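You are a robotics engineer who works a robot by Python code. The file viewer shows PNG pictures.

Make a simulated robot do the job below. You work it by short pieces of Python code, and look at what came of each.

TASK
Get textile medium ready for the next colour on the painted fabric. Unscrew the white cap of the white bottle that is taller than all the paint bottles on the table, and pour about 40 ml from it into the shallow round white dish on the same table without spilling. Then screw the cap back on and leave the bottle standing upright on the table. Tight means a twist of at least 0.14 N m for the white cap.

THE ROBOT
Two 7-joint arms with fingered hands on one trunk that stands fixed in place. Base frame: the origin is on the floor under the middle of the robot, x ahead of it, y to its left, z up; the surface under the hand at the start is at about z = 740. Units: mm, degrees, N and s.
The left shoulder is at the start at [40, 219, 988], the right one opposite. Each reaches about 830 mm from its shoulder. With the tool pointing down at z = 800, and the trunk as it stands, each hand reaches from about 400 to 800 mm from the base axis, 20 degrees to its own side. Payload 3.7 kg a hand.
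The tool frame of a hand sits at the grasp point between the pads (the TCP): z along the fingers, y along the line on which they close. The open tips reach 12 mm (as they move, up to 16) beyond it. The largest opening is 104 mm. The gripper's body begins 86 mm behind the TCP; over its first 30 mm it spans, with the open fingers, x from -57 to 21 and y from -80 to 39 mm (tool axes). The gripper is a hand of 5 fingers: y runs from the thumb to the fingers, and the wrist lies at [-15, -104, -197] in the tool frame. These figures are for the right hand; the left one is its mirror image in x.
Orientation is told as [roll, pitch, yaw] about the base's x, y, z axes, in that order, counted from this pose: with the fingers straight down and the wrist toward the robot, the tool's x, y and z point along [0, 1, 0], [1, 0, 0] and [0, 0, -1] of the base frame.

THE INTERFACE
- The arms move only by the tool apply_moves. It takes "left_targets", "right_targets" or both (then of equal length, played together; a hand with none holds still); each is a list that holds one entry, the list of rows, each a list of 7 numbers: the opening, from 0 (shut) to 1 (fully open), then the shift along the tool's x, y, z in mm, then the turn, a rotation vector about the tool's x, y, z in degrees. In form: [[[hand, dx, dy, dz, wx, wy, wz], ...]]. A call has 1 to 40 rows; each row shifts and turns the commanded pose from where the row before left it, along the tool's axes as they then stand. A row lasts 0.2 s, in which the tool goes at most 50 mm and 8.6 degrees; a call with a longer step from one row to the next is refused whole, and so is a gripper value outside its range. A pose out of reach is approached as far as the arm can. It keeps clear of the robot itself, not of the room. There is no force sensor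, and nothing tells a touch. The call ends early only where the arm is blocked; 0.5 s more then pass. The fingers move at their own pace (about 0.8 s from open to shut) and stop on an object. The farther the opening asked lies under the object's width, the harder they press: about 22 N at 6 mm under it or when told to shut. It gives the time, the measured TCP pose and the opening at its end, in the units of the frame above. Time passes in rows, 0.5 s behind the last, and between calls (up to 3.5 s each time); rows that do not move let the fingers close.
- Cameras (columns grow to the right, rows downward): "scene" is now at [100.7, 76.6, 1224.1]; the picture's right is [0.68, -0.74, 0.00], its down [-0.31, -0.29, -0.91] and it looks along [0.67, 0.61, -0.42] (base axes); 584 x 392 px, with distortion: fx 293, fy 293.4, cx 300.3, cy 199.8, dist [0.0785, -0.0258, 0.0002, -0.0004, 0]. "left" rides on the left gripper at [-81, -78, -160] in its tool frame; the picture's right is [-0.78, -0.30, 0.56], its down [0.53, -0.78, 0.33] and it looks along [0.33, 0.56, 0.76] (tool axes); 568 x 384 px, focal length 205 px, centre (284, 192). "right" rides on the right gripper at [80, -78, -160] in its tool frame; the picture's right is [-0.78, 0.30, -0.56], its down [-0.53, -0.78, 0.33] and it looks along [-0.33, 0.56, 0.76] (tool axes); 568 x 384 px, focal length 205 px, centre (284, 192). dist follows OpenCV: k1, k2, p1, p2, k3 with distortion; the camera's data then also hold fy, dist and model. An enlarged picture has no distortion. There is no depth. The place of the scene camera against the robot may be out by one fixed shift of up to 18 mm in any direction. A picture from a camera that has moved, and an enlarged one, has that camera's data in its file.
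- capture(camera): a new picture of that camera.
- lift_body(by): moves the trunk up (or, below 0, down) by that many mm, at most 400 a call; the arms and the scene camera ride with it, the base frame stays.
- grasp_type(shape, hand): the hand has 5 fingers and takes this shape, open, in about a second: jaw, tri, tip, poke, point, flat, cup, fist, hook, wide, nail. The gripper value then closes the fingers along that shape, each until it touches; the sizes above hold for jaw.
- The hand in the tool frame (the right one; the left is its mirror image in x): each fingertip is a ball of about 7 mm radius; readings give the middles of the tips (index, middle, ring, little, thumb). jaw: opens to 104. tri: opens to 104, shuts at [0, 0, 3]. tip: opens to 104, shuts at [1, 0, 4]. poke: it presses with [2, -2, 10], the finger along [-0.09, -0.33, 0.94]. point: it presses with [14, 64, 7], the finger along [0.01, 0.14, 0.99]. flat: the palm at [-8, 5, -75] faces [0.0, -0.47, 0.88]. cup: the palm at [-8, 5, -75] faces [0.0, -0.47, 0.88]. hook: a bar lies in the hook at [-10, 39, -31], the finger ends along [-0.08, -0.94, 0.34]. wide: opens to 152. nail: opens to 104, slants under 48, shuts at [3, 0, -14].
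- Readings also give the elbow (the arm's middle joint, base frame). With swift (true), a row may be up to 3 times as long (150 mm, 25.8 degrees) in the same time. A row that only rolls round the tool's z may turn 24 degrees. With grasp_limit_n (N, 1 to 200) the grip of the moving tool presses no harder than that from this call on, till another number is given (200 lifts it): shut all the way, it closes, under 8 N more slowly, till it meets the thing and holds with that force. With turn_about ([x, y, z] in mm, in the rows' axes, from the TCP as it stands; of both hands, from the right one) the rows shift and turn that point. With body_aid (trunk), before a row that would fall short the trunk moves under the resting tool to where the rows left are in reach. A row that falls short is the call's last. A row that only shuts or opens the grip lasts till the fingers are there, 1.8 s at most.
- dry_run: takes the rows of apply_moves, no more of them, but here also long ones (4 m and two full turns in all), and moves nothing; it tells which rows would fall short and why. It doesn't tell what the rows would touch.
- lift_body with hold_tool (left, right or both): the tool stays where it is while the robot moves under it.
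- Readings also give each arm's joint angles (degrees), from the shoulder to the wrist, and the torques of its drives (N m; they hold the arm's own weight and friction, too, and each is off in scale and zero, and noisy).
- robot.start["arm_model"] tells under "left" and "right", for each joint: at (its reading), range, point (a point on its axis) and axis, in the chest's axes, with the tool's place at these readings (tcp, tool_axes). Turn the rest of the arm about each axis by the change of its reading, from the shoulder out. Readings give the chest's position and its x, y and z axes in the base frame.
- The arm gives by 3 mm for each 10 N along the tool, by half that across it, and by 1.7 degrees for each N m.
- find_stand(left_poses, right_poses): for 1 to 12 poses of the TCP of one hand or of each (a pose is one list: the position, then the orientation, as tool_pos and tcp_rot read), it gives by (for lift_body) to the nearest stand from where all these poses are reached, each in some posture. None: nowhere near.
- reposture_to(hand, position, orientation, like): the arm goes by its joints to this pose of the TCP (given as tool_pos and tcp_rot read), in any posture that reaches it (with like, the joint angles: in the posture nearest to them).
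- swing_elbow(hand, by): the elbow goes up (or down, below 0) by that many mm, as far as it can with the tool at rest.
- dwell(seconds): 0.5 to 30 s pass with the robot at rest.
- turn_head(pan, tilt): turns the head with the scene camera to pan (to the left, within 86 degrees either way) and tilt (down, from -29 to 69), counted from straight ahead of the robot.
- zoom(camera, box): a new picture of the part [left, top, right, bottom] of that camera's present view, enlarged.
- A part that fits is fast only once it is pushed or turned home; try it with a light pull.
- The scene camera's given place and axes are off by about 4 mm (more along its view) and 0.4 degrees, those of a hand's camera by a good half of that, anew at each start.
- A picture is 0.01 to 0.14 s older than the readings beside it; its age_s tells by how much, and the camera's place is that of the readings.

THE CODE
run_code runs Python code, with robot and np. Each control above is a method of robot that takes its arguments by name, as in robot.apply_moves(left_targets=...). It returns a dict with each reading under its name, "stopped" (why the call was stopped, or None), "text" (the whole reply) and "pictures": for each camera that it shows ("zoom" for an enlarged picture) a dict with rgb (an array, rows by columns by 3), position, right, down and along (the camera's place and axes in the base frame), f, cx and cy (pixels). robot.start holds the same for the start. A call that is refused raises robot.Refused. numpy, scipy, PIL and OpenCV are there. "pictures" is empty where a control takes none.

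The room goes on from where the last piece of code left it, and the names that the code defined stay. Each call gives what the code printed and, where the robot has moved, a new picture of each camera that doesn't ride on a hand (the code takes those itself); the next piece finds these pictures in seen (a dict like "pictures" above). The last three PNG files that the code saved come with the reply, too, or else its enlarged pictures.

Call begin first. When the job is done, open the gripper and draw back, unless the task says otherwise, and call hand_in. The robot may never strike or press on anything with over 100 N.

Request:
begin()

```text
The code runs in /workdir/runs/start0.
time: 0.0
left_tool_pos: [353.0, 414.4, 1043.2]
left_tcp_rot: [-0.2, -0.1, -0.1]
left_grip_width: 103.6
left_shape: jaw
left_fingertips: [[-5.4, 58.4, 4.1], [10.7, 59.3, 3.8], [28.1, 59.9, 0.3], [42.7, 56.7, -18.8], [-0.3, -58.8, 2.8]]
left_joint angles: [27.3, 113.3, 6.9, 108.7, 110.9, -79.6, 20.2]
left_joint torques: [4.61, 9.36, 6.09, -3.42, -0.38, 0.89, -0.02]
left_elbow: [0.0, 508.8, 1114.0]
right_tool_pos: [424.8, 2.5, 1080.0]
right_tcp_rot: [-0.1, 0.0, -0.1]
right_grip_width: 103.8
right_shape: jaw
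right_fingertips: [[6.4, 57.5, 2.7], [-10.6, 57.9, 4.1], [-27.9, 59.2, -0.3], [-41.9, 56.2, -18.9], [-0.4, -58.3, 1.9]]
right_joint angles: [130.0, 16.7, -82.5, 92.2, -86.7, 98.2, -104.0]
right_joint torques: [10.3, 1.0, 5.88, -3.28, -0.68, -0.16, -0.11]
right_elbow: [274.7, -290.9, 1189.7]
trunk travel left (down, up): [-225.0, 246.0]
chest position: [2.1, 1.4, 988.0]
chest axes: [[1.0, 0.0, -0.0002], [0.0, 1.0, -0.0018], [0.0002, 0.0018, 1.0]]
head pan, tilt: [42.7, 24.9]
at 0 s; pictures: scene
```

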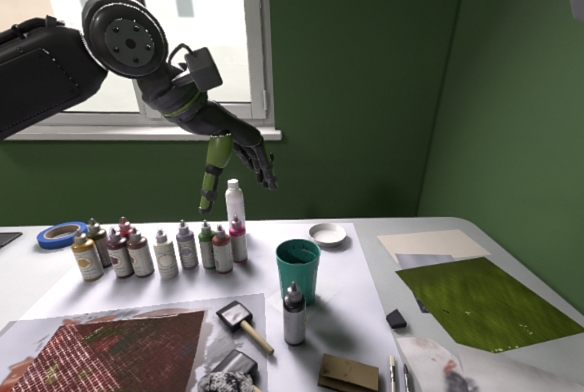

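```python
import json
for k,v in robot.start.items():
    if k not in('pictures','text'): print(k,v)
for c,p in robot.start['pictures'].items():
    print(c,{k:v for k,v in p.items() if k!='rgb'})
r=robot.zoom(camera='scene',box=[170,160,370,300])
print(r['text'])
print({k:v for k,v in r['pictures']['zoom'].items() if k!='rgb'})
```

```text
stopped None
time 0.0
left_tool_pos [353.0, 414.4, 1043.2]
left_tcp_rot [-0.2, -0.1, -0.1]
left_grip_width 103.6
left_shape jaw
left_fingertips [[-5.4, 58.4, 4.1], [10.7, 59.3, 3.8], [28.1, 59.9, 0.3], [42.7, 56.7, -18.8], [-0.3, -58.8, 2.8]]
left_joint angles [27.3, 113.3, 6.9, 108.7, 110.9, -79.6, 20.2]
left_joint torques [4.61, 9.36, 6.09, -3.42, -0.38, 0.89, -0.02]
left_elbow [0.0, 508.8, 1114.0]
right_tool_pos [424.8, 2.5, 1080.0]
right_tcp_rot [-0.1, 0.0, -0.1]
right_grip_width 103.8
right_shape jaw
right_fingertips [[6.4, 57.5, 2.7], [-10.6, 57.9, 4.1], [-27.9, 59.2, -0.3], [-41.9, 56.2, -18.9], [-0.4, -58.3, 1.9]]
right_joint angles [130.0, 16.7, -82.5, 92.2, -86.7, 98.2, -104.0]
right_joint torques [10.3, 1.0, 5.88, -3.28, -0.68, -0.16, -0.11]
right_elbow [274.7, -290.9, 1189.7]
trunk travel left (down, up) [-225.0, 246.0]
chest position [2.1, 1.4, 988.0]
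chest axes [[1.0, 0.0, -0.0002], [0.0, 1.0, -0.0018], [0.0002, 0.0018, 1.0]]
head pan, tilt [42.7, 24.9]
arm_model {'left': {'at': [27.31, 113.31, 6.94, 108.73, 110.86, -79.64, 20.21], 'range': [[-66.0, 170.0], [-23.0, 147.0], [-147.0, 147.0], [2.0, 144.0], [-164.0, 164.0], [-115.0, 115.0], [-172.0, 172.0]], 'point': [[39.8, 148.8, 0.9], [39.8, 217.3, 1.0], [22.6, 304.7, 34.6], [-1.1, 507.5, 124.1], [80.0, 492.6, 172.9], [248.3, 424.7, 254.8], [281.4, 424.9, 210.9]], 'axis': [[0.0, -1.0, -0.0018], [0.8885, -0.0008, 0.4589], [0.1816, -0.9177, -0.3532], [0.5257, 0.3942, -0.7539], [-0.8454, 0.3408, -0.4113], [-0.2758, -0.9379, -0.2104], [-0.602, -0.0021, 0.7985]], 'slides': [False, False, False, False, False, False, False], 'tcp': [352.8, 410.3, 57.5], 'tool_axes': [[0.0, 1.0, 0.0026], [1.0, 0.0, 0.0002], [0.0002, 0.0026, -1.0]]}, 'right': {'at': [130.03, 16.7, -82.54, 92.25, -86.72, 98.19, -103.96], 'range': [[-66.0, 170.0], [-23.0, 147.0], [-147.0, 147.0], [2.0, 144.0], [-164.0, 164.0], [-115.0, 115.0], [-172.0, 172.0]], 'point': [[39.8, -152.4, 0.3], [39.8, -220.9, 0.2], [109.6, -248.4, 58.8], [275.1, -293.5, 201.2], [299.8, -208.6, 238.1], [320.9, -17.5, 289.9], [354.0, -17.4, 245.9]], 'axis': [[0.0, -1.0, -0.0018], [0.6433, 0.0014, -0.7656], [0.7333, -0.2885, 0.6157], [-0.6664, -0.1257, 0.7349], [0.1057, 0.9598, 0.2601], [-0.7749, 0.2435, -0.5833], [0.6017, 0.0016, -0.7987]], 'slides': [False, False, False, False, False, False, False], 'tcp': [425.3, -2.0, 92.6], 'tool_axes': [[0.0008, 1.0, 0.0027], [1.0, -0.0008, -0.0001], [-0.0001, 0.0027, -1.0]]}}
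scene {'position': array([ 100.7,   76.6, 1224.1]), 'right': array([ 0.678 , -0.7351,  0.0012]), 'down': array([-0.3094, -0.2869, -0.9066]), 'along': array([ 0.6668,  0.6143, -0.422 ]), 'f': 293.0, 'cx': 300.3, 'cy': 199.8, 'fy': 293.4, 'dist': array([ 0.0785, -0.0258,  0.0002, -0.0004,  0.    ]), 'model': 'radial', 'age_s': 0.036}
right {'position': array([ 348.1,   83. , 1238.9]), 'right': array([ 0.2957, -0.7764,  0.5566]), 'down': array([-0.778 , -0.5337, -0.3313]), 'along': array([ 0.5543, -0.3351, -0.762 ]), 'f': 204.8, 'cx': 284.0, 'cy': 192.0, 'age_s': 0.033}
left {'position': array([ 274.1,  334.2, 1203.3]), 'right': array([-0.2969, -0.7766, -0.5557]), 'down': array([-0.7771,  0.5346, -0.332 ]), 'along': array([ 0.555 ,  0.3333, -0.7622]), 'f': 204.8, 'cx': 284.0, 'cy': 192.0, 'age_s': 0.022}
2.82 times; it has an f, cx and cy of its own
{'position': array([ 100.7,   76.6, 1224.1]), 'right': array([ 0.678 , -0.7351,  0.0012]), 'down': array([-0.3094, -0.2869, -0.9066]), 'along': array([ 0.6668,  0.6143, -0.422 ]), 'f': 826.7, 'cx': 375.1, 'cy': 111.6, 'age_s': 0.036}
at 0 s; pictures: 002_zoom.png
```

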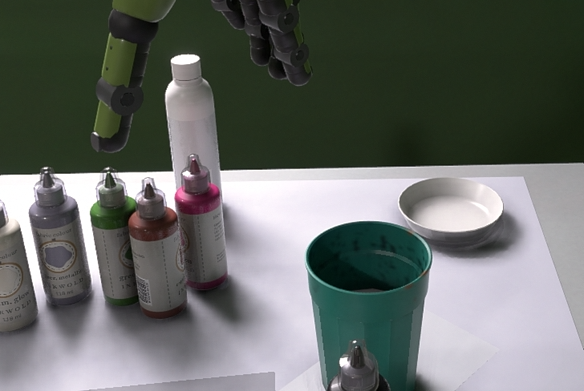

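```python
from PIL import Image
import cv2
def save(p,name,scale=2):
    im=Image.fromarray(p['rgb'].astype(np.uint8))
    if scale!=1: im=im.resize((int(im.width*scale),int(im.height*scale)),Image.LANCZOS)
    im.save(name)
P={}
P['s0']=robot.start['pictures']['scene']
P['l0']=robot.capture(camera='left')['pictures']['left']
P['r0']=robot.capture(camera='right')['pictures']['right']
save(P['l0'],'l0.png');save(P['r0'],'r0.png');save(P['s0'],'s0.png')
```

```text
at 0 s; pictures: l0.png, r0.png, s0.png
```

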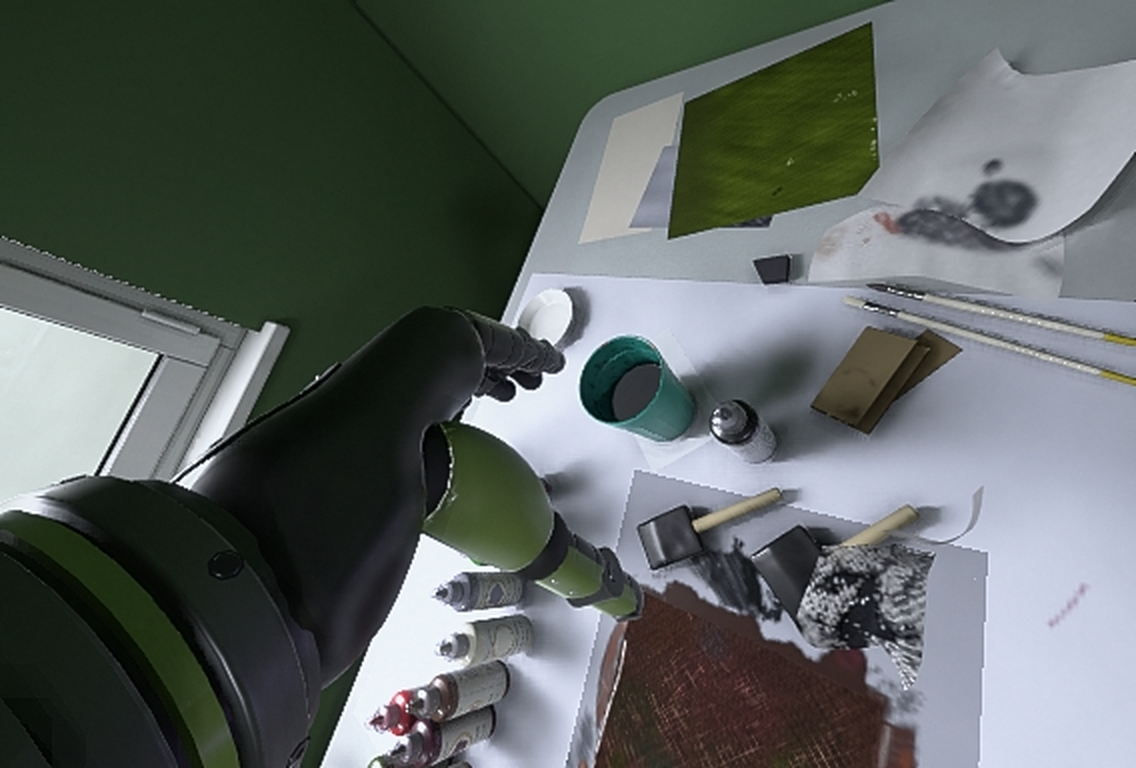

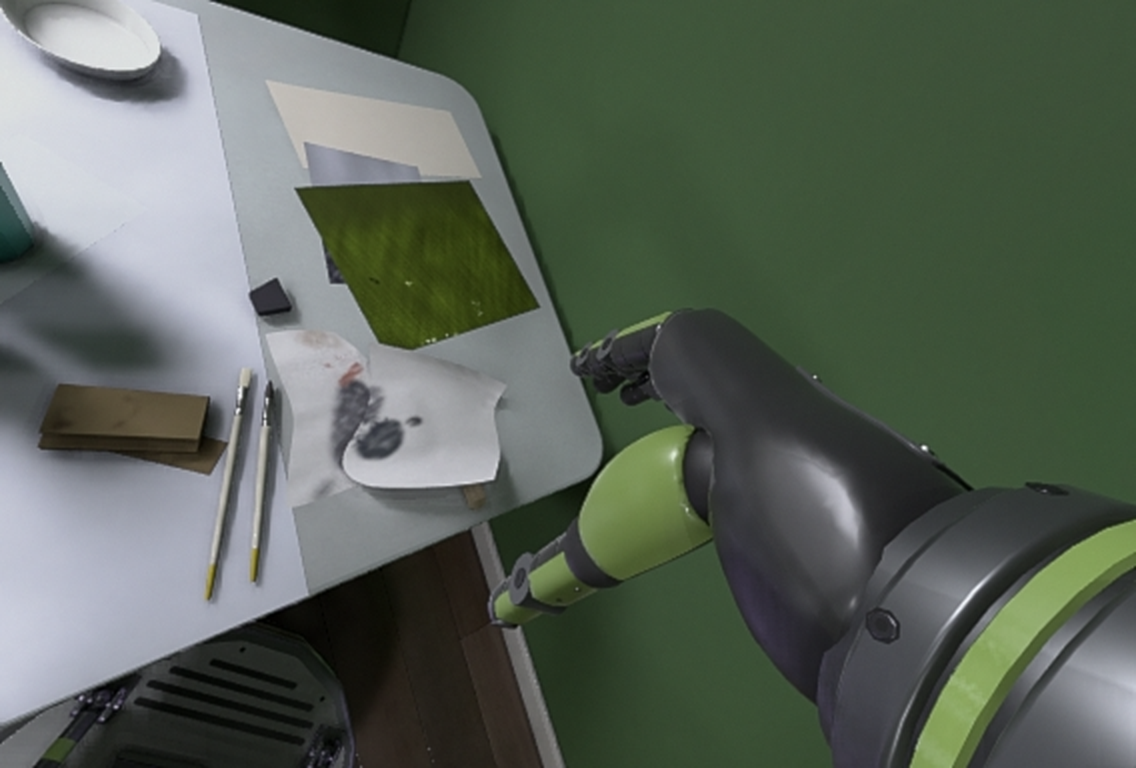

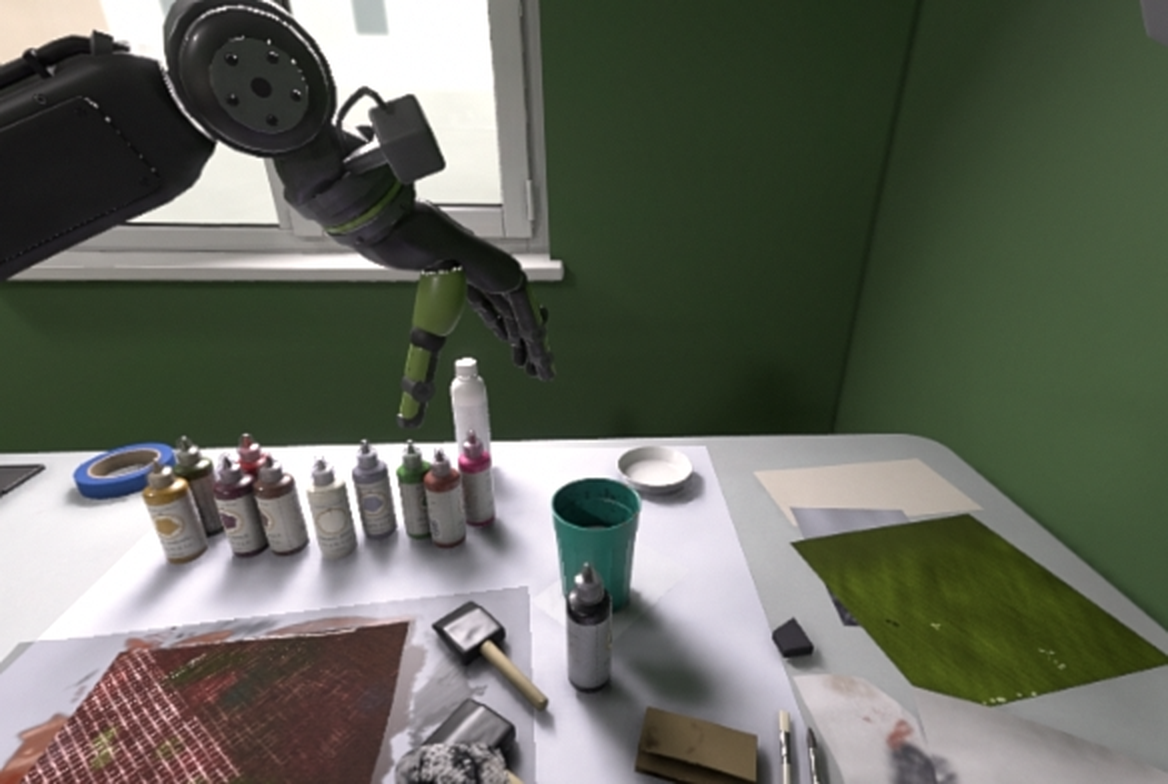

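```python
from scipy.spatial.transform import Rotation as Rot
np.set_printoptions(precision=1,suppress=True,linewidth=160)
def ray(p,u,v):
    fy=p.get('fy',p['f'])
    if 'dist' in p and p['dist'] is not None:
        K=np.array([[p['f'],0,p['cx']],[0,fy,p['cy']],[0,0,1]])
        x,y=cv2.undistortPoints(np.array([[[u,v]]],float),K,np.array(p['dist'],float))[0,0]
    else: x,y=(u-p['cx'])/p['f'],(v-p['cy'])/fy
    d=np.array(p['along'])+x*np.array(p['right'])+y*np.array(p['down'])
    return np.array(p['position'],float),d/np.linalg.norm(d)
def onz(p,u,v,z=740):
    o,d=ray(p,u,v); return o+d*(z-o[2])/d[2]
def proj(p,X):
    X=np.array(X,float)-p['position']
    x=X@p['right']/(X@p['along']); y=X@p['down']/(X@p['along'])
    if 'dist' in p and p['dist'] is not None:
        k=p['dist'];r2=x*x+y*y;s=1+k[0]*r2+k[1]*r2*r2
        x,y=x*s+2*k[2]*x*y+k[3]*(r2+2*x*x),y*s+k[2]*(r2+2*y*y)+2*k[3]*x*y
    return np.stack([p['cx']+p['f']*x,p['cy']+p.get('fy',p['f'])*y],-1)
def tri(*obs):
    A=np.zeros((3,3));b=np.zeros(3);rs=[]
    for p,u,v in obs:
        o,d=ray(p,u,v);M=np.eye(3)-np.outer(d,d);A+=M;b+=M@o;rs.append((o,M))
    X=np.linalg.solve(A,b)
    return X,[round(float(np.linalg.norm(M@(X-o))),1) for o,M in rs]
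s=P['s0'];l=P['l0'];rr=P['r0']
print('dish',tri((s,327.5,233.5),(rr,41,14),(l,275,159)))
print('cup rim',tri((s,298,251),(l,311.5,190.5)))
print('black tip',tri((s,293.5,282),(l,364.5,203.5)))
print('sponge',tri((s,396,318),(l,387,134),(rr,135,149)))
print('green corner',tri((s,395.5,272),(l,334,119.5),(rr,147.5,94)))
for n,(u,v) in dict(pink=(240,259),brown=(224,268),green=(210,264),grey=(189,263),cream=(168,274),bottle=(237,233),cup=(299,298),black=(295,338),dish=(327.5,238),corner=(459,218),edge1=(353,222),edge2=(50,226)).items():
    print(n,onz(s,u,v))
```

```text
dish (array([706.5, 515.1, 772.1]), [8.2, 3.1, 5.4])
cup rim (array([479. , 426.3, 868. ]), [4.3, 4.3])
black tip (array([395.5, 356. , 880.5]), [6.5, 6.5])
sponge (array([571.8, 236.5, 747.4]), [4.9, 3.6, 1.4])
green corner (array([723. , 309.4, 736.1]), [5.5, 4.1, 1.5])
pink [474.3 643.3 740. ]
brown [423.4 642.6 740. ]
green [408.4 684.1 740. ]
grey [374.  728.9 740. ]
cream [317.3 726.1 740. ]
bottle [549.6 759.8 740. ]
cup [476.5 426.4 740. ]
black [394.6 360.7 740. ]
dish [719.1 533.1 740. ]
corner [1125.   286.3  740. ]
edge1 [856.3 531.7 740. ]
edge2 [ 182.6 1229.6  740. ]
at 0 s; pictures: none, as the robot has not moved
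```

```python
R0=np.array([[0,1,0],[1,0,0],[0,0,-1]],float).T
def rpy2R(r): return Rot.from_euler('xyz',r,degrees=True).as_matrix()@R0
def R2rpy(R): return Rot.from_matrix(R@R0.T).as_euler('xyz',degrees=True)
def rv(v): return Rot.from_rotvec(np.array(v,float),degrees=True).as_matrix()
def Rz(a): return rv([0,0,a])
ST={'last':robot.start}
def pose(h,r=None):
    r=r or ST['last']
    return np.array(r[h+'_tool_pos'],float),rpy2R(r[h+'_tcp_rot'])
CMD={h:pose(h) for h in('left','right')}
GR={'left':1.0,'right':1.0}
def upd(r):
    if 'left_tool_pos' in r: ST['last']=r
    return r
def show(hs=('left','right')):
    r=ST['last']
    print('t',r['time'],'stopped',r['stopped'],'chest',r.get('chest position'))
    for h in hs:
        p,R=pose(h)
        e=Rot.from_matrix(R@CMD[h][1].T).as_rotvec(degrees=True)
        print(h,p,r[h+'_tcp_rot'],'w',r[h+'_grip_width'],'err',p-CMD[h][0],e,'\n   q',r[h+'_joint angles'],'elbow',r[h+'_elbow'],'\n   tau',r[h+'_joint torques'])
def interp(a,b,n):
    w=Rot.from_matrix(a[1].T@b[1]).as_rotvec()
    return [(a[0]+(b[0]-a[0])*i/n,a[1]@Rot.from_rotvec(w*i/n).as_matrix()) for i in range(1,n+1)]
def path(a,b,step=30,ang=6,nmin=1):
    d=np.linalg.norm(b[0]-a[0]);w=np.degrees(Rot.from_matrix(a[1].T@b[1]).magnitude())
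    return interp(a,b,max(nmin,int(np.ceil(d/step)),int(np.ceil(w/ang))))
def rows(a,poses,g):
    out=[]
    for i,b in enumerate(poses):
        gi=g[i] if hasattr(g,'__len__') else g
        out.append([float(gi)]+[float(x) for x in a[1].T@(b[0]-a[0])]+[float(x) for x in Rot.from_matrix(a[1].T@b[1]).as_rotvec(degrees=True)])
        a=b
    return out
def play(h,poses,g=None,**kw):
    if g is None: g=GR[h]
    for i in range(0,len(poses),40):
        ps=poses[i:i+40]; gg=g[i:i+40] if hasattr(g,'__len__') else g
        r=upd(robot.apply_moves(**{h+'_targets':[rows(CMD[h],ps,gg)]},**kw))
        GR[h]=gg[-1] if hasattr(gg,'__len__') else gg
        if r['stopped']:
            print('STOPPED',r['text']); CMD[h]=pose(h); return r
        CMD[h]=ps[-1]
    return r
def go(h,p=None,R=None,g=None,step=30,ang=6,**kw):
    b=(CMD[h][0] if p is None else np.array(p,float),CMD[h][1] if R is None else R)
    return play(h,path(CMD[h],b,step,ang),g,**kw)
def dry(h,poses,start=None):
    return robot.dry_run(**{h+'_targets':[rows(start or CMD[h],poses,GR[h])]})['text']
def zoom(cam,box,name=None):
    p=robot.zoom(camera=cam,box=[float(b) for b in box])['pictures']['zoom']
    if name: P[name]=p; save(p,name+'.png',2)
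    return p
def cap(cam,name,scale=2):
    p=robot.capture(camera=cam)['pictures'][cam]; P[name]=p; save(p,name+'.png',scale); return p
zoom('scene',[185,172,295,246],'zb0')
zoom('scene',[280,205,378,271],'zd0')
```

```text
at 0 s; pictures: zb0.png, zd0.png
```

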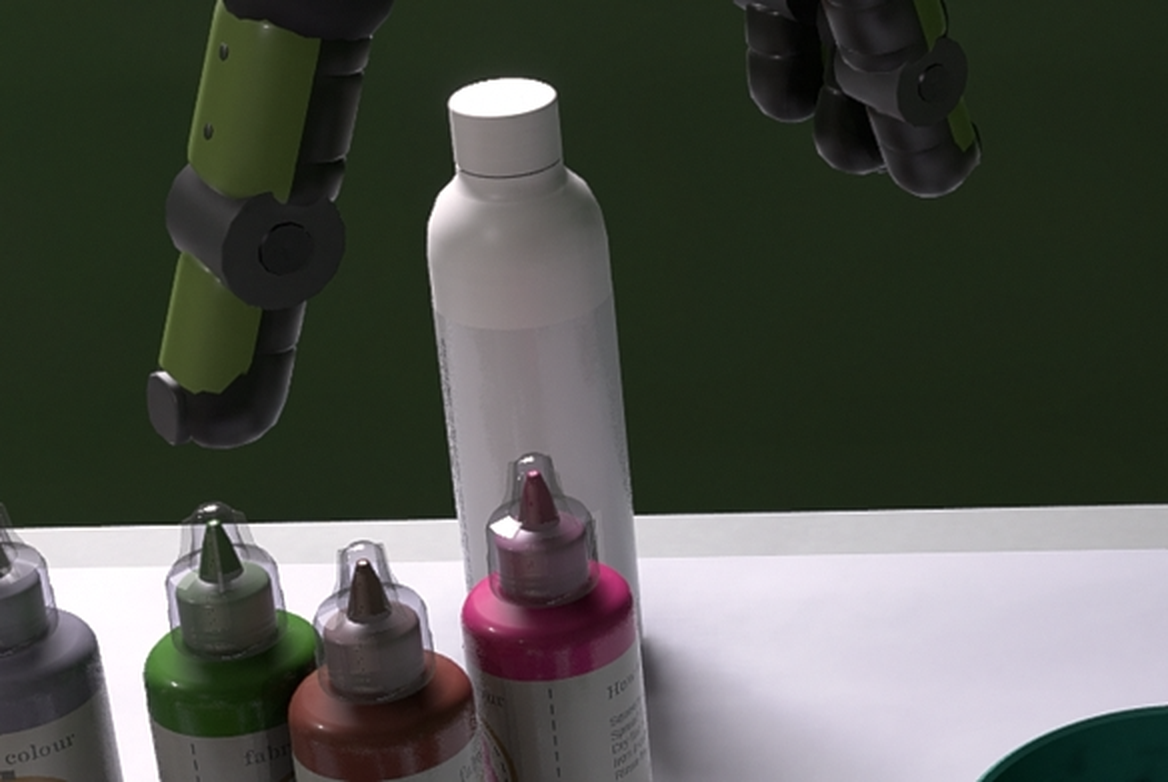

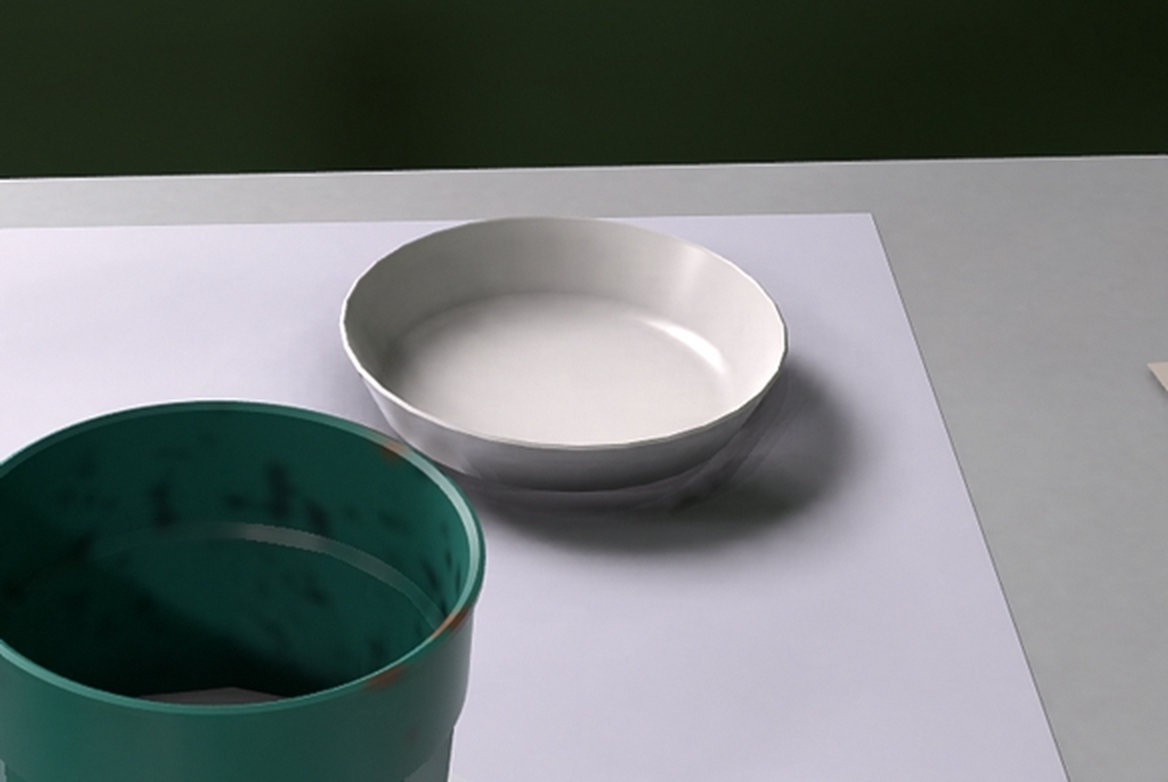

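```python
AM=robot.start['arm_model']
from scipy.optimize import least_squares
def fk(h,q,chest=None,full=False):
    m=AM[h];T=np.eye(4);pts=[];axs=[]
    for i in range(7):
        a=np.array(m['axis'][i]);a=a/np.linalg.norm(a);p=np.array(m['point'][i])
        pts.append(T[:3,:3]@p+T[:3,3]);axs.append(T[:3,:3]@a)
        R=Rot.from_rotvec(a*np.radians(q[i]-m['at'][i])).as_matrix()
        Ti=np.eye(4);Ti[:3,:3]=R;Ti[:3,3]=p-R@p
        T=T@Ti
    c=np.array(ST['last']['chest position'] if chest is None else chest,float)
    C=np.array(ST['last']['chest axes']).T
    p=C@(T[:3,:3]@np.array(m['tcp'])+T[:3,3])+c
    R=C@T[:3,:3]@np.array(m['tool_axes']).T
    if full: return p,R,[C@x+c for x in pts],[C@a for a in axs]
    return p,R
def ik(h,p,R,q0=None,chest=None,w=0.02):
    m=AM[h];rg=np.array(m['range']);q0=np.array(ST['last'][h+'_joint angles'] if q0 is None else q0,float)
    def f(q):
        a,B=fk(h,q,chest)
        return np.r_[a-p,3*Rot.from_matrix(B@R.T).as_rotvec(degrees=True),w*(q-q0)]
    s=least_squares(f,np.clip(q0,rg[:,0]+2.1,rg[:,1]-2.1),bounds=(rg[:,0]+2,rg[:,1]-2))
    e=f(s.x)
    return s.x,np.linalg.norm(e[:3]),np.linalg.norm(e[3:6])/3
for h in('left','right'):
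    p,R,pts,ax=fk(h,ST['last'][h+'_joint angles'],full=True);print(h,p,R2rpy(R));print(np.array(pts)); print('in tool',np.array([R.T@(x-p) for x in pts]))
r=upd(robot.turn_head(pan=0,tilt=50));P['s1']=r['pictures']['scene'];save(P['s1'],'s1.png')
r=upd(robot.turn_head(pan=80,tilt=35));P['s2']=r['pictures']['scene'];save(P['s2'],'s2.png')
r=upd(robot.turn_head(pan=45,tilt=45));P['s3']=r['pictures']['scene'];save(P['s3'],'s3.png')
for k in('s1','s2','s3'):print(P[k]['position'])
```

```text
left [ 355.1  411.8 1044.5] [-0.  0. -0.]
[[  41.9  150.2  988.6]
 [  41.9  218.7  988.6]
 [  24.7  306.2 1022. ]
 [   1.1  509.2 1111.1]
 [  82.2  494.4 1159.9]
 [ 250.6  426.8 1241.8]
 [ 283.7  426.9 1197.9]]
in tool [[-261.6 -313.1   56.1]
 [-193.1 -313.1   56.1]
 [-105.6 -330.3   22.6]
 [  97.3 -354.   -66.6]
 [  82.6 -272.8 -115.4]
 [  14.9 -104.5 -197.3]
 [  15.   -71.4 -153.4]]
right [ 427.4   -0.4 1080.6] [ 0.1  0.1 -0. ]
[[  41.9 -151.   988.6]
 [  41.9 -219.5  988.6]
 [ 111.7 -246.9 1047.2]
 [ 277.3 -291.7 1189.6]
 [ 302.1 -206.8 1226.4]
 [ 323.3  -15.7 1278. ]
 [ 356.3  -15.6 1234. ]]
in tool [[-150.9 -385.4   92.3]
 [-219.4 -385.3   92.1]
 [-246.7 -315.6   33.4]
 [-291.3 -150.1 -109.2]
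 [-206.3 -125.4 -145.9]
 [ -15.1 -104.4 -197.3]
 [ -15.   -71.3 -153.3]]
Traceback (most recent call last):
  File "code5", line 27, in <module>
    r=upd(robot.turn_head(pan=0,tilt=50));P['s1']=r['pictures']['scene'];save(P['s1'],'s1.png')
                                                  ~~~~~~~~~~~~~^^^^^^^^^
KeyError: 'scene'
at 2 s; pictures: scene
```

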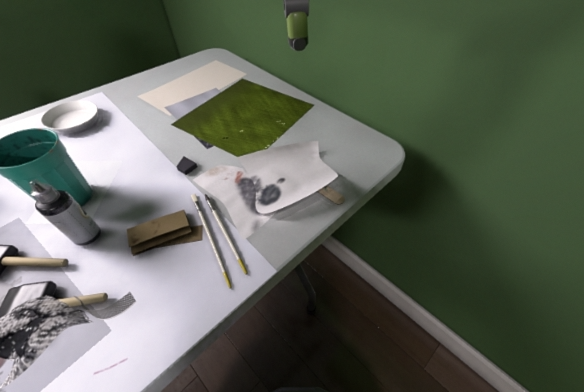

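```python
cap('scene','s1')
upd(robot.turn_head(pan=-45,tilt=35));cap('scene','s4',1)
upd(robot.turn_head(pan=80,tilt=35));cap('scene','s2')
upd(robot.turn_head(pan=45,tilt=45));cap('scene','s3')
for k in('s1','s2','s3'):print(P[k]['position'])
s=P['s1']
for uv in[(404,150),(277,273),(155,390),(220,49),(322,235)]:print(uv,onz(s,*uv))
print('wall foot',onz(s,335,250,0),onz(s,490,388,0))
```

```text
[ 109.4    2.2 1179.8]
[  38.2  104.5 1205.1]
[  87.2   69.5 1188. ]
(404, 150) [ 623.9 -232.2  740. ]
(277, 273) [323.6  39.  740. ]
(155, 390) [170.8 181.  740. ]
(220, 49) [1124.2  266.5  740. ]
(322, 235) [395.9 -37.  740. ]
wall foot [ 797.2 -158.6    0. ] [ 283.2 -630.6    0. ]
at 7 s; pictures: scene, s4.png, s2.png, s3.png
```

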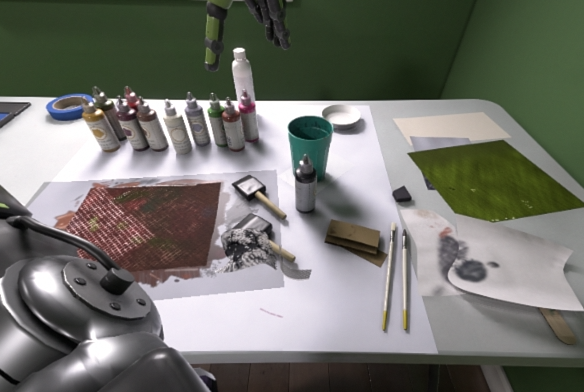

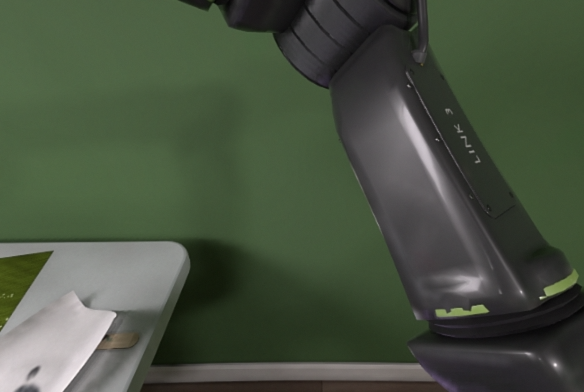

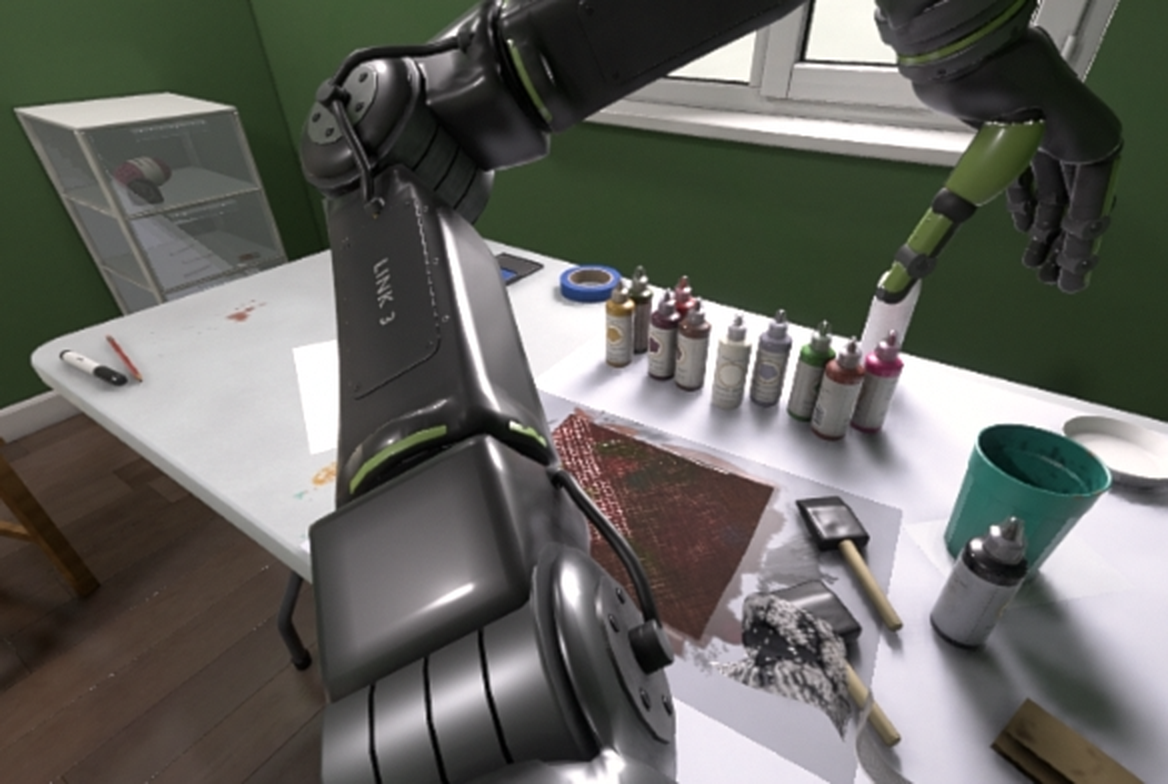

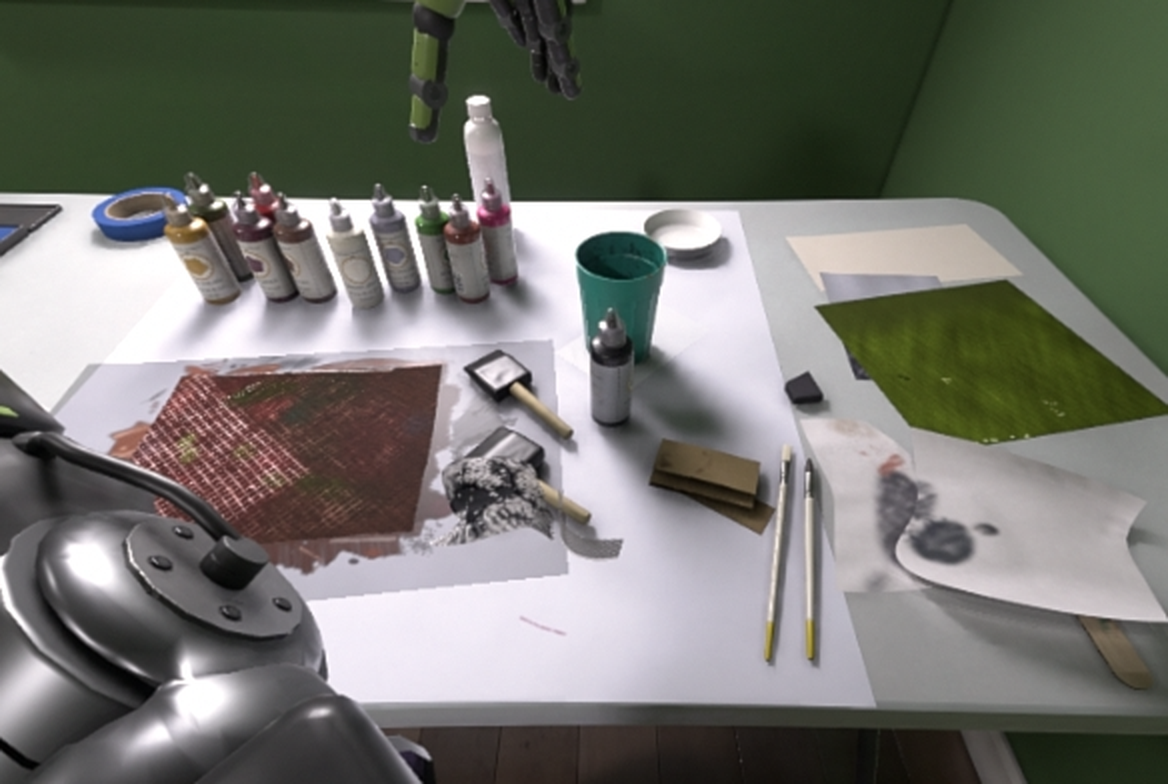

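```python
def Rside(a,p,roll=0):
    a,p=np.radians([a,p]);z=np.array([np.cos(p)*np.cos(a),np.cos(p)*np.sin(a),-np.sin(p)]);y=np.array([-np.sin(a),np.cos(a),0])
    return np.c_[np.cross(y,z),y,z]
def lift(by,**kw):
    r=upd(robot.lift_body(by=by,**kw))
    for h in('left','right'):
        if kw.get('hold_tool') not in(h,'both'): CMD[h]=pose(h)
    return r
r=lift(100);print(r['text'])
tgt=(np.array([430,600,1060.]),Rside(10,45))
ps=path(CMD['left'],tgt,30,7)
print(dry('left',ps))
q=None
for p,R in ps[::2]+[ps[-1]]:
    q,e1,e2=ik('left',p,R,q);pts=fk('left',q,full=True)[2];print(q,round(e1,1),round(e2,1),pts[3],pts[5])
```

```text
time: 8.7
left_tool_pos: [353.7, 414.1, 1142.6]
left_tcp_rot: [-0.2, -0.1, -0.1]
left_grip_width: 103.6
left_shape: jaw
left_fingertips: [[-5.4, 58.4, 4.1], [10.7, 59.3, 3.8], [28.1, 59.9, 0.3], [42.7, 56.7, -18.8], [-0.3, -58.8, 2.8]]
left_joint angles: [27.1, 113.4, 7.3, 108.4, 111.1, -79.7, 20.1]
left_joint torques: [3.97, 10.13, 6.02, -3.62, -0.23, 0.79, -0.07]
left_elbow: [0.4, 505.5, 1209.8]
right_tool_pos: [425.0, 2.0, 1177.5]
right_tcp_rot: [-0.1, 0.1, -0.2]
right_grip_width: 103.8
right_shape: jaw
right_fingertips: [[6.4, 57.5, 2.7], [-10.6, 57.9, 4.1], [-27.9, 59.2, -0.3], [-41.9, 56.2, -18.9], [-0.4, -58.3, 1.9]]
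right_joint angles: [130.0, 16.6, -82.5, 92.1, -86.7, 98.3, -104.0]
right_joint torques: [10.78, 0.53, 6.1, -3.57, -0.59, -0.08, -0.15]
right_elbow: [274.0, -295.8, 1289.0]
trunk travel left (down, up): [-325.0, 146.0]
chest position: [0.7, 2.2, 1085.3]
chest axes: [[1.0, 0.0, -0.0006], [0.0, 1.0, -0.002], [0.0006, 0.002, 1.0]]
head pan, tilt: [45.1, 44.9]
every row is in reach
left fingertips at the last pose, as now bent (base frame): [[425.0, 657.0, 1064.0], [414.0, 656.0, 1051.0], [399.0, 655.0, 1042.0], [376.0, 648.0, 1045.0], [440.0, 541.0, 1060.0]]
[ 32.5 111.7   1.7 109.6 107.  -78.4  25.6] 0.0 0.0 [  -5.7  514.2 1195.8] [ 244.1  437.2 1329.4]
[ 41.3 112.6 -10.3 112.1 100.7 -72.7  37. ] 0.0 0.0 [ -23.1  513.7 1188. ] [ 236.6  448.4 1308.2]
[ 45.9 115.  -19.4 114.3  94.2 -66.6  50.3] 0.0 0.0 [ -38.2  509.8 1188.5] [ 233.   455.7 1286.7]
[ 47.4 116.5 -25.5 116.2  86.  -62.6  65.8] 0.0 0.0 [ -45.5  507.4 1189.5] [ 233.9  459.9 1265.6]
[ 47.4 116.2 -29.3 117.3  76.6 -61.9  82.7] 0.0 0.0 [ -44.1  508.6 1187.4] [ 239.8  462.2 1245.4]
[ 46.5 114.1 -31.3 117.4  67.5 -64.6  99.3] 0.0 0.0 [ -34.6  513.4 1181. ] [ 251.   463.6 1226.6]
[ 44.7 110.4 -31.5 116.3  59.7 -69.9 114.2] 0.0 0.0 [ -18.2  520.5 1169.6] [ 267.2  465.3 1209.8]
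[ 42.5 105.  -30.  113.7  53.2 -77.2 126.5] 0.0 0.0 [   4.4  528.5 1150.9] [ 288.2  468.5 1195.2]
[ 41.5 101.6 -28.6 111.7  50.2 -81.4 131.6] 0.0 0.0 [  17.8  532.3 1138. ] [ 300.3  471.  1188.8]
at 9 s; pictures: scene
```

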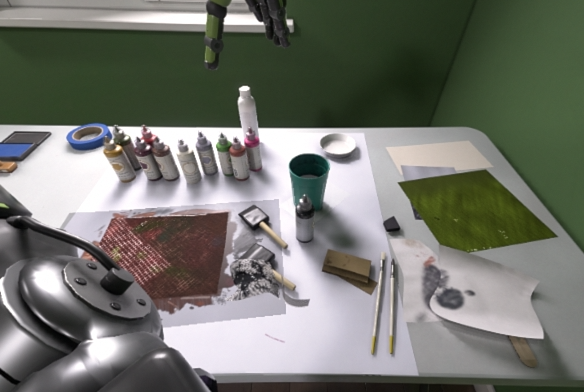

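```python
cap('scene','s5')
play('left',ps);show(['left'])
cap('left','l1')
print(proj(P['l1'],[[550,760,740],[550,760,940]]))
```

```text
t 12.9 stopped None chest [0.8, 2.4, 1085.3]
left [ 429.2  598.9 1060.3] [-44.7, -0.3, 100.0] w 103.6 err [-0.8 -1.1  0.3] [0.2 0.3 0. ] 
   q [43.1, 100.6, -28.8, 112.2, 49.7, -83.4, 130.8] elbow [16.7, 533.3, 1133.6] 
   tau [6.12, 9.96, 7.55, -0.84, -1.06, 0.34, -0.08]
[[304.3 230.6]
 [326.7 183.2]]
at 13 s; pictures: scene, s5.png, l1.png
```

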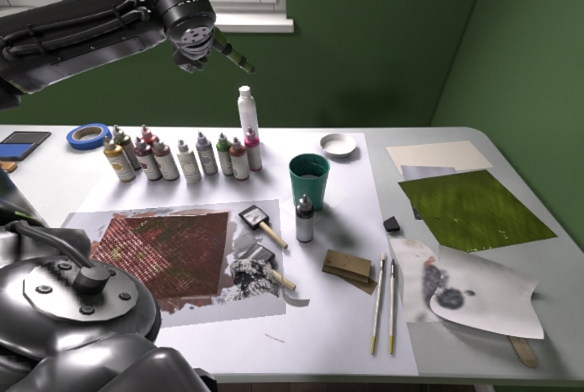

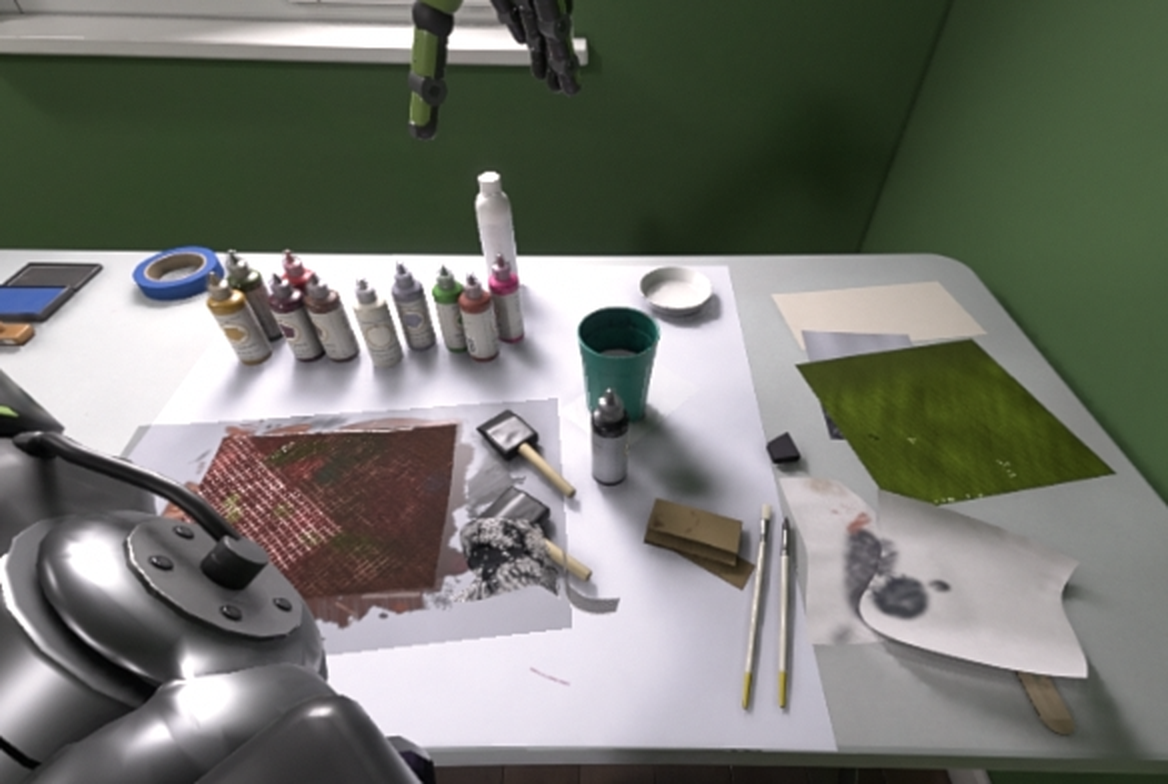

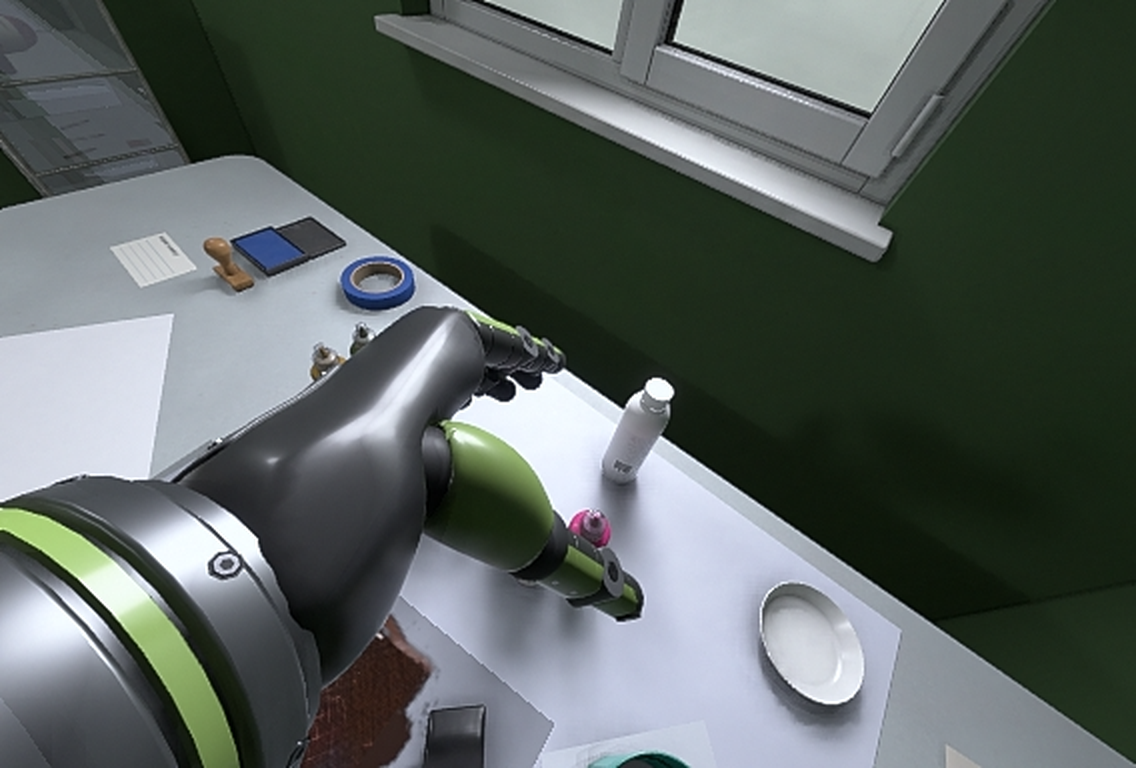

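```python
zoom('left',[268,180,372,250],'lb1')
zoom('left',[352,285,460,358],'ld1')
go('left',[520,560,1040],Rside(25,25));show(['left'])
cap('left','l2')
```

```text
t 14.5 stopped None chest [1.2, 2.2, 1085.3]
left [ 518.3  560.  1041.7] [-64.9, -0.4, 115.2] w 103.6 err [-1.7  0.   1.7] [0.3 0.3 0.2] 
   q [47.1, 66.8, -31.0, 107.8, 6.2, -102.2, 144.9] elbow [148.2, 508.0, 1008.3] 
   tau [10.18, 8.0, 6.22, 1.89, -1.03, 0.54, -0.1]
at 15 s; pictures: scene, lb1.png, ld1.png, l2.png
```

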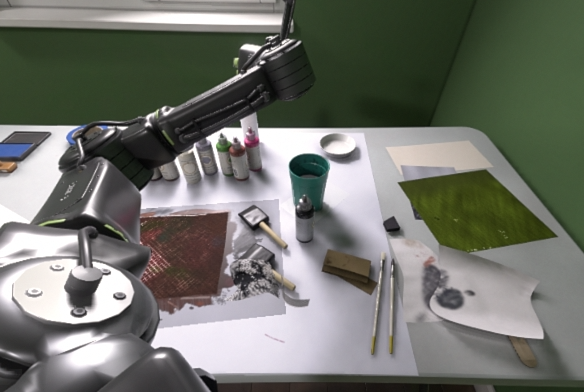

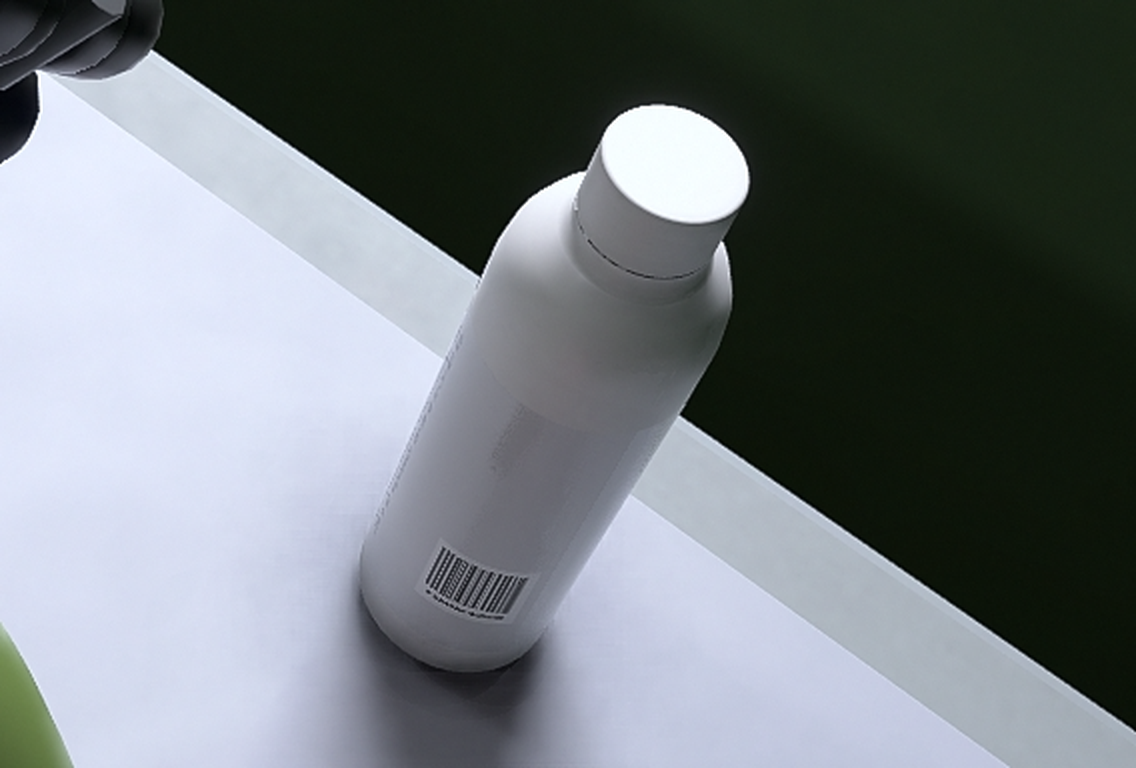

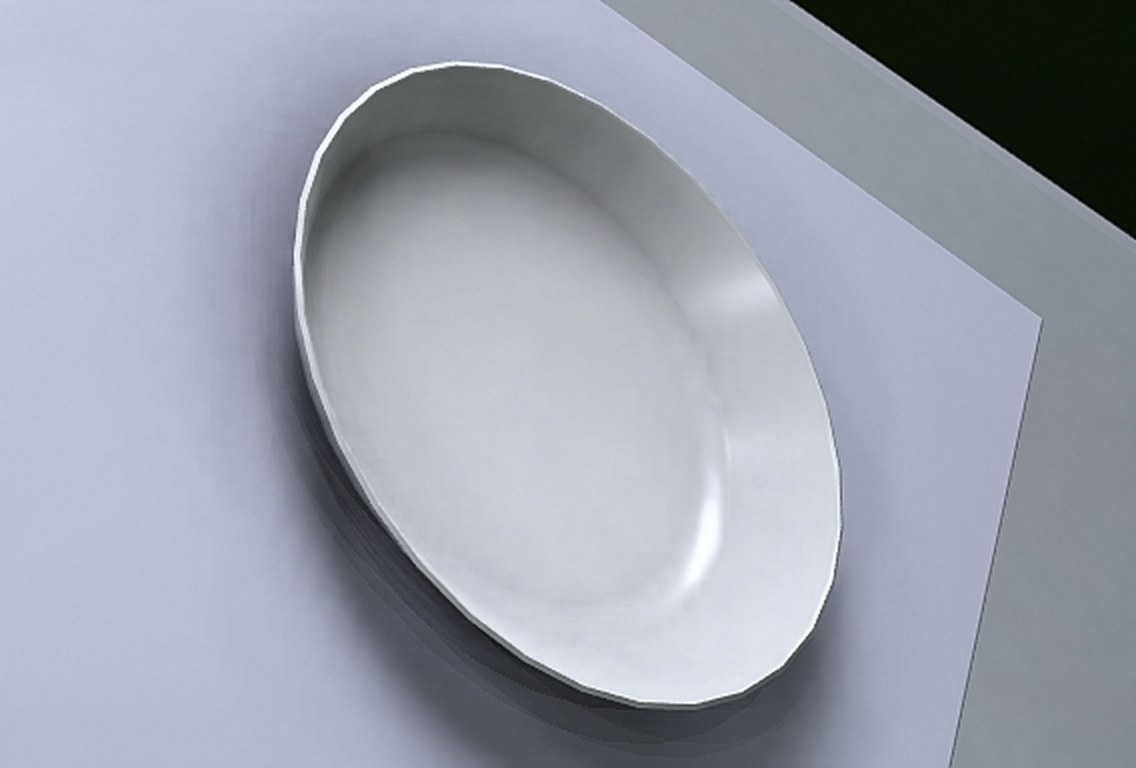

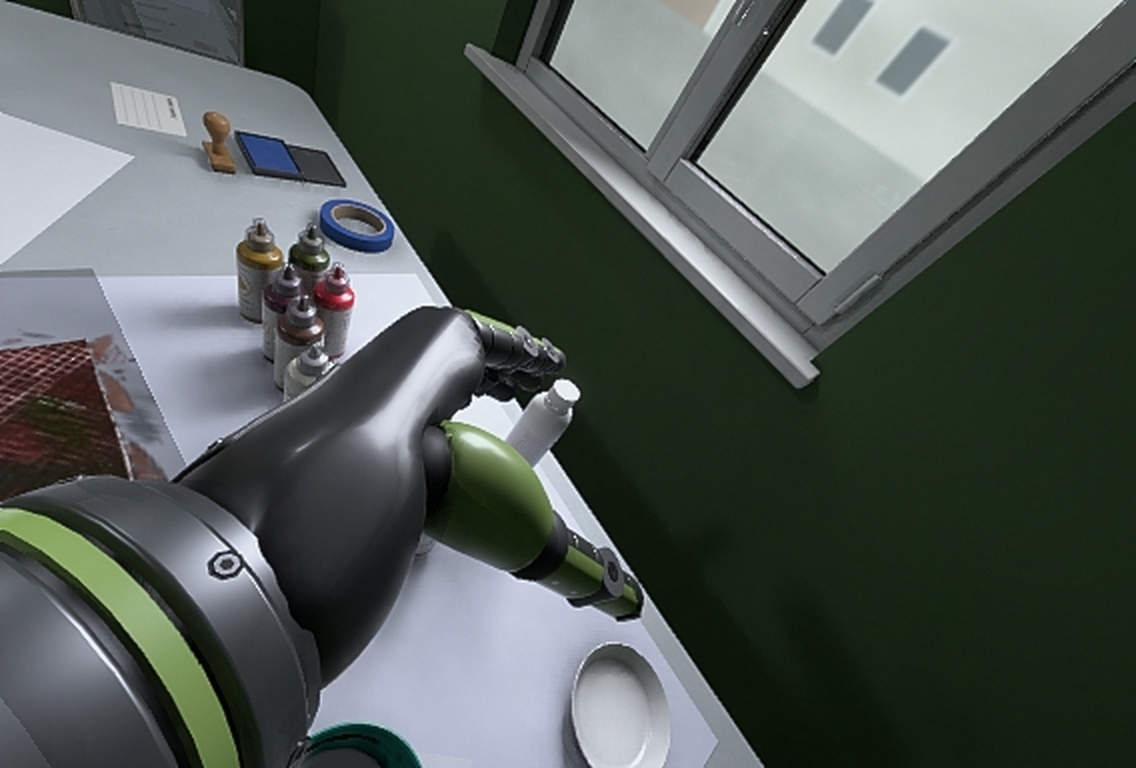

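```python
zoom('left',[225,175,329,245],'lb2')
zoom('left',[265,314,369,384],'ld2')
go('left',[470,680,1040],Rside(-20,35));show(['left'])
cap('left','l3')
```

```text
t 17.3 stopped None chest [0.0, 2.5, 1088.9]
left [ 469.4  679.9 1041.2] [-54.8, -0.4, 70.0] w 103.6 err [-0.6 -0.1  1.2] [0.4 0.1 0. ] 
   q [23.6, 112.7, -40.4, 83.7, 106.1, -15.4, 73.8] elbow [13.4, 514.9, 1191.8] 
   tau [6.06, 13.91, 7.74, -2.62, -0.17, 1.21, -0.12]
at 17 s; pictures: scene, lb2.png, ld2.png, l3.png
```

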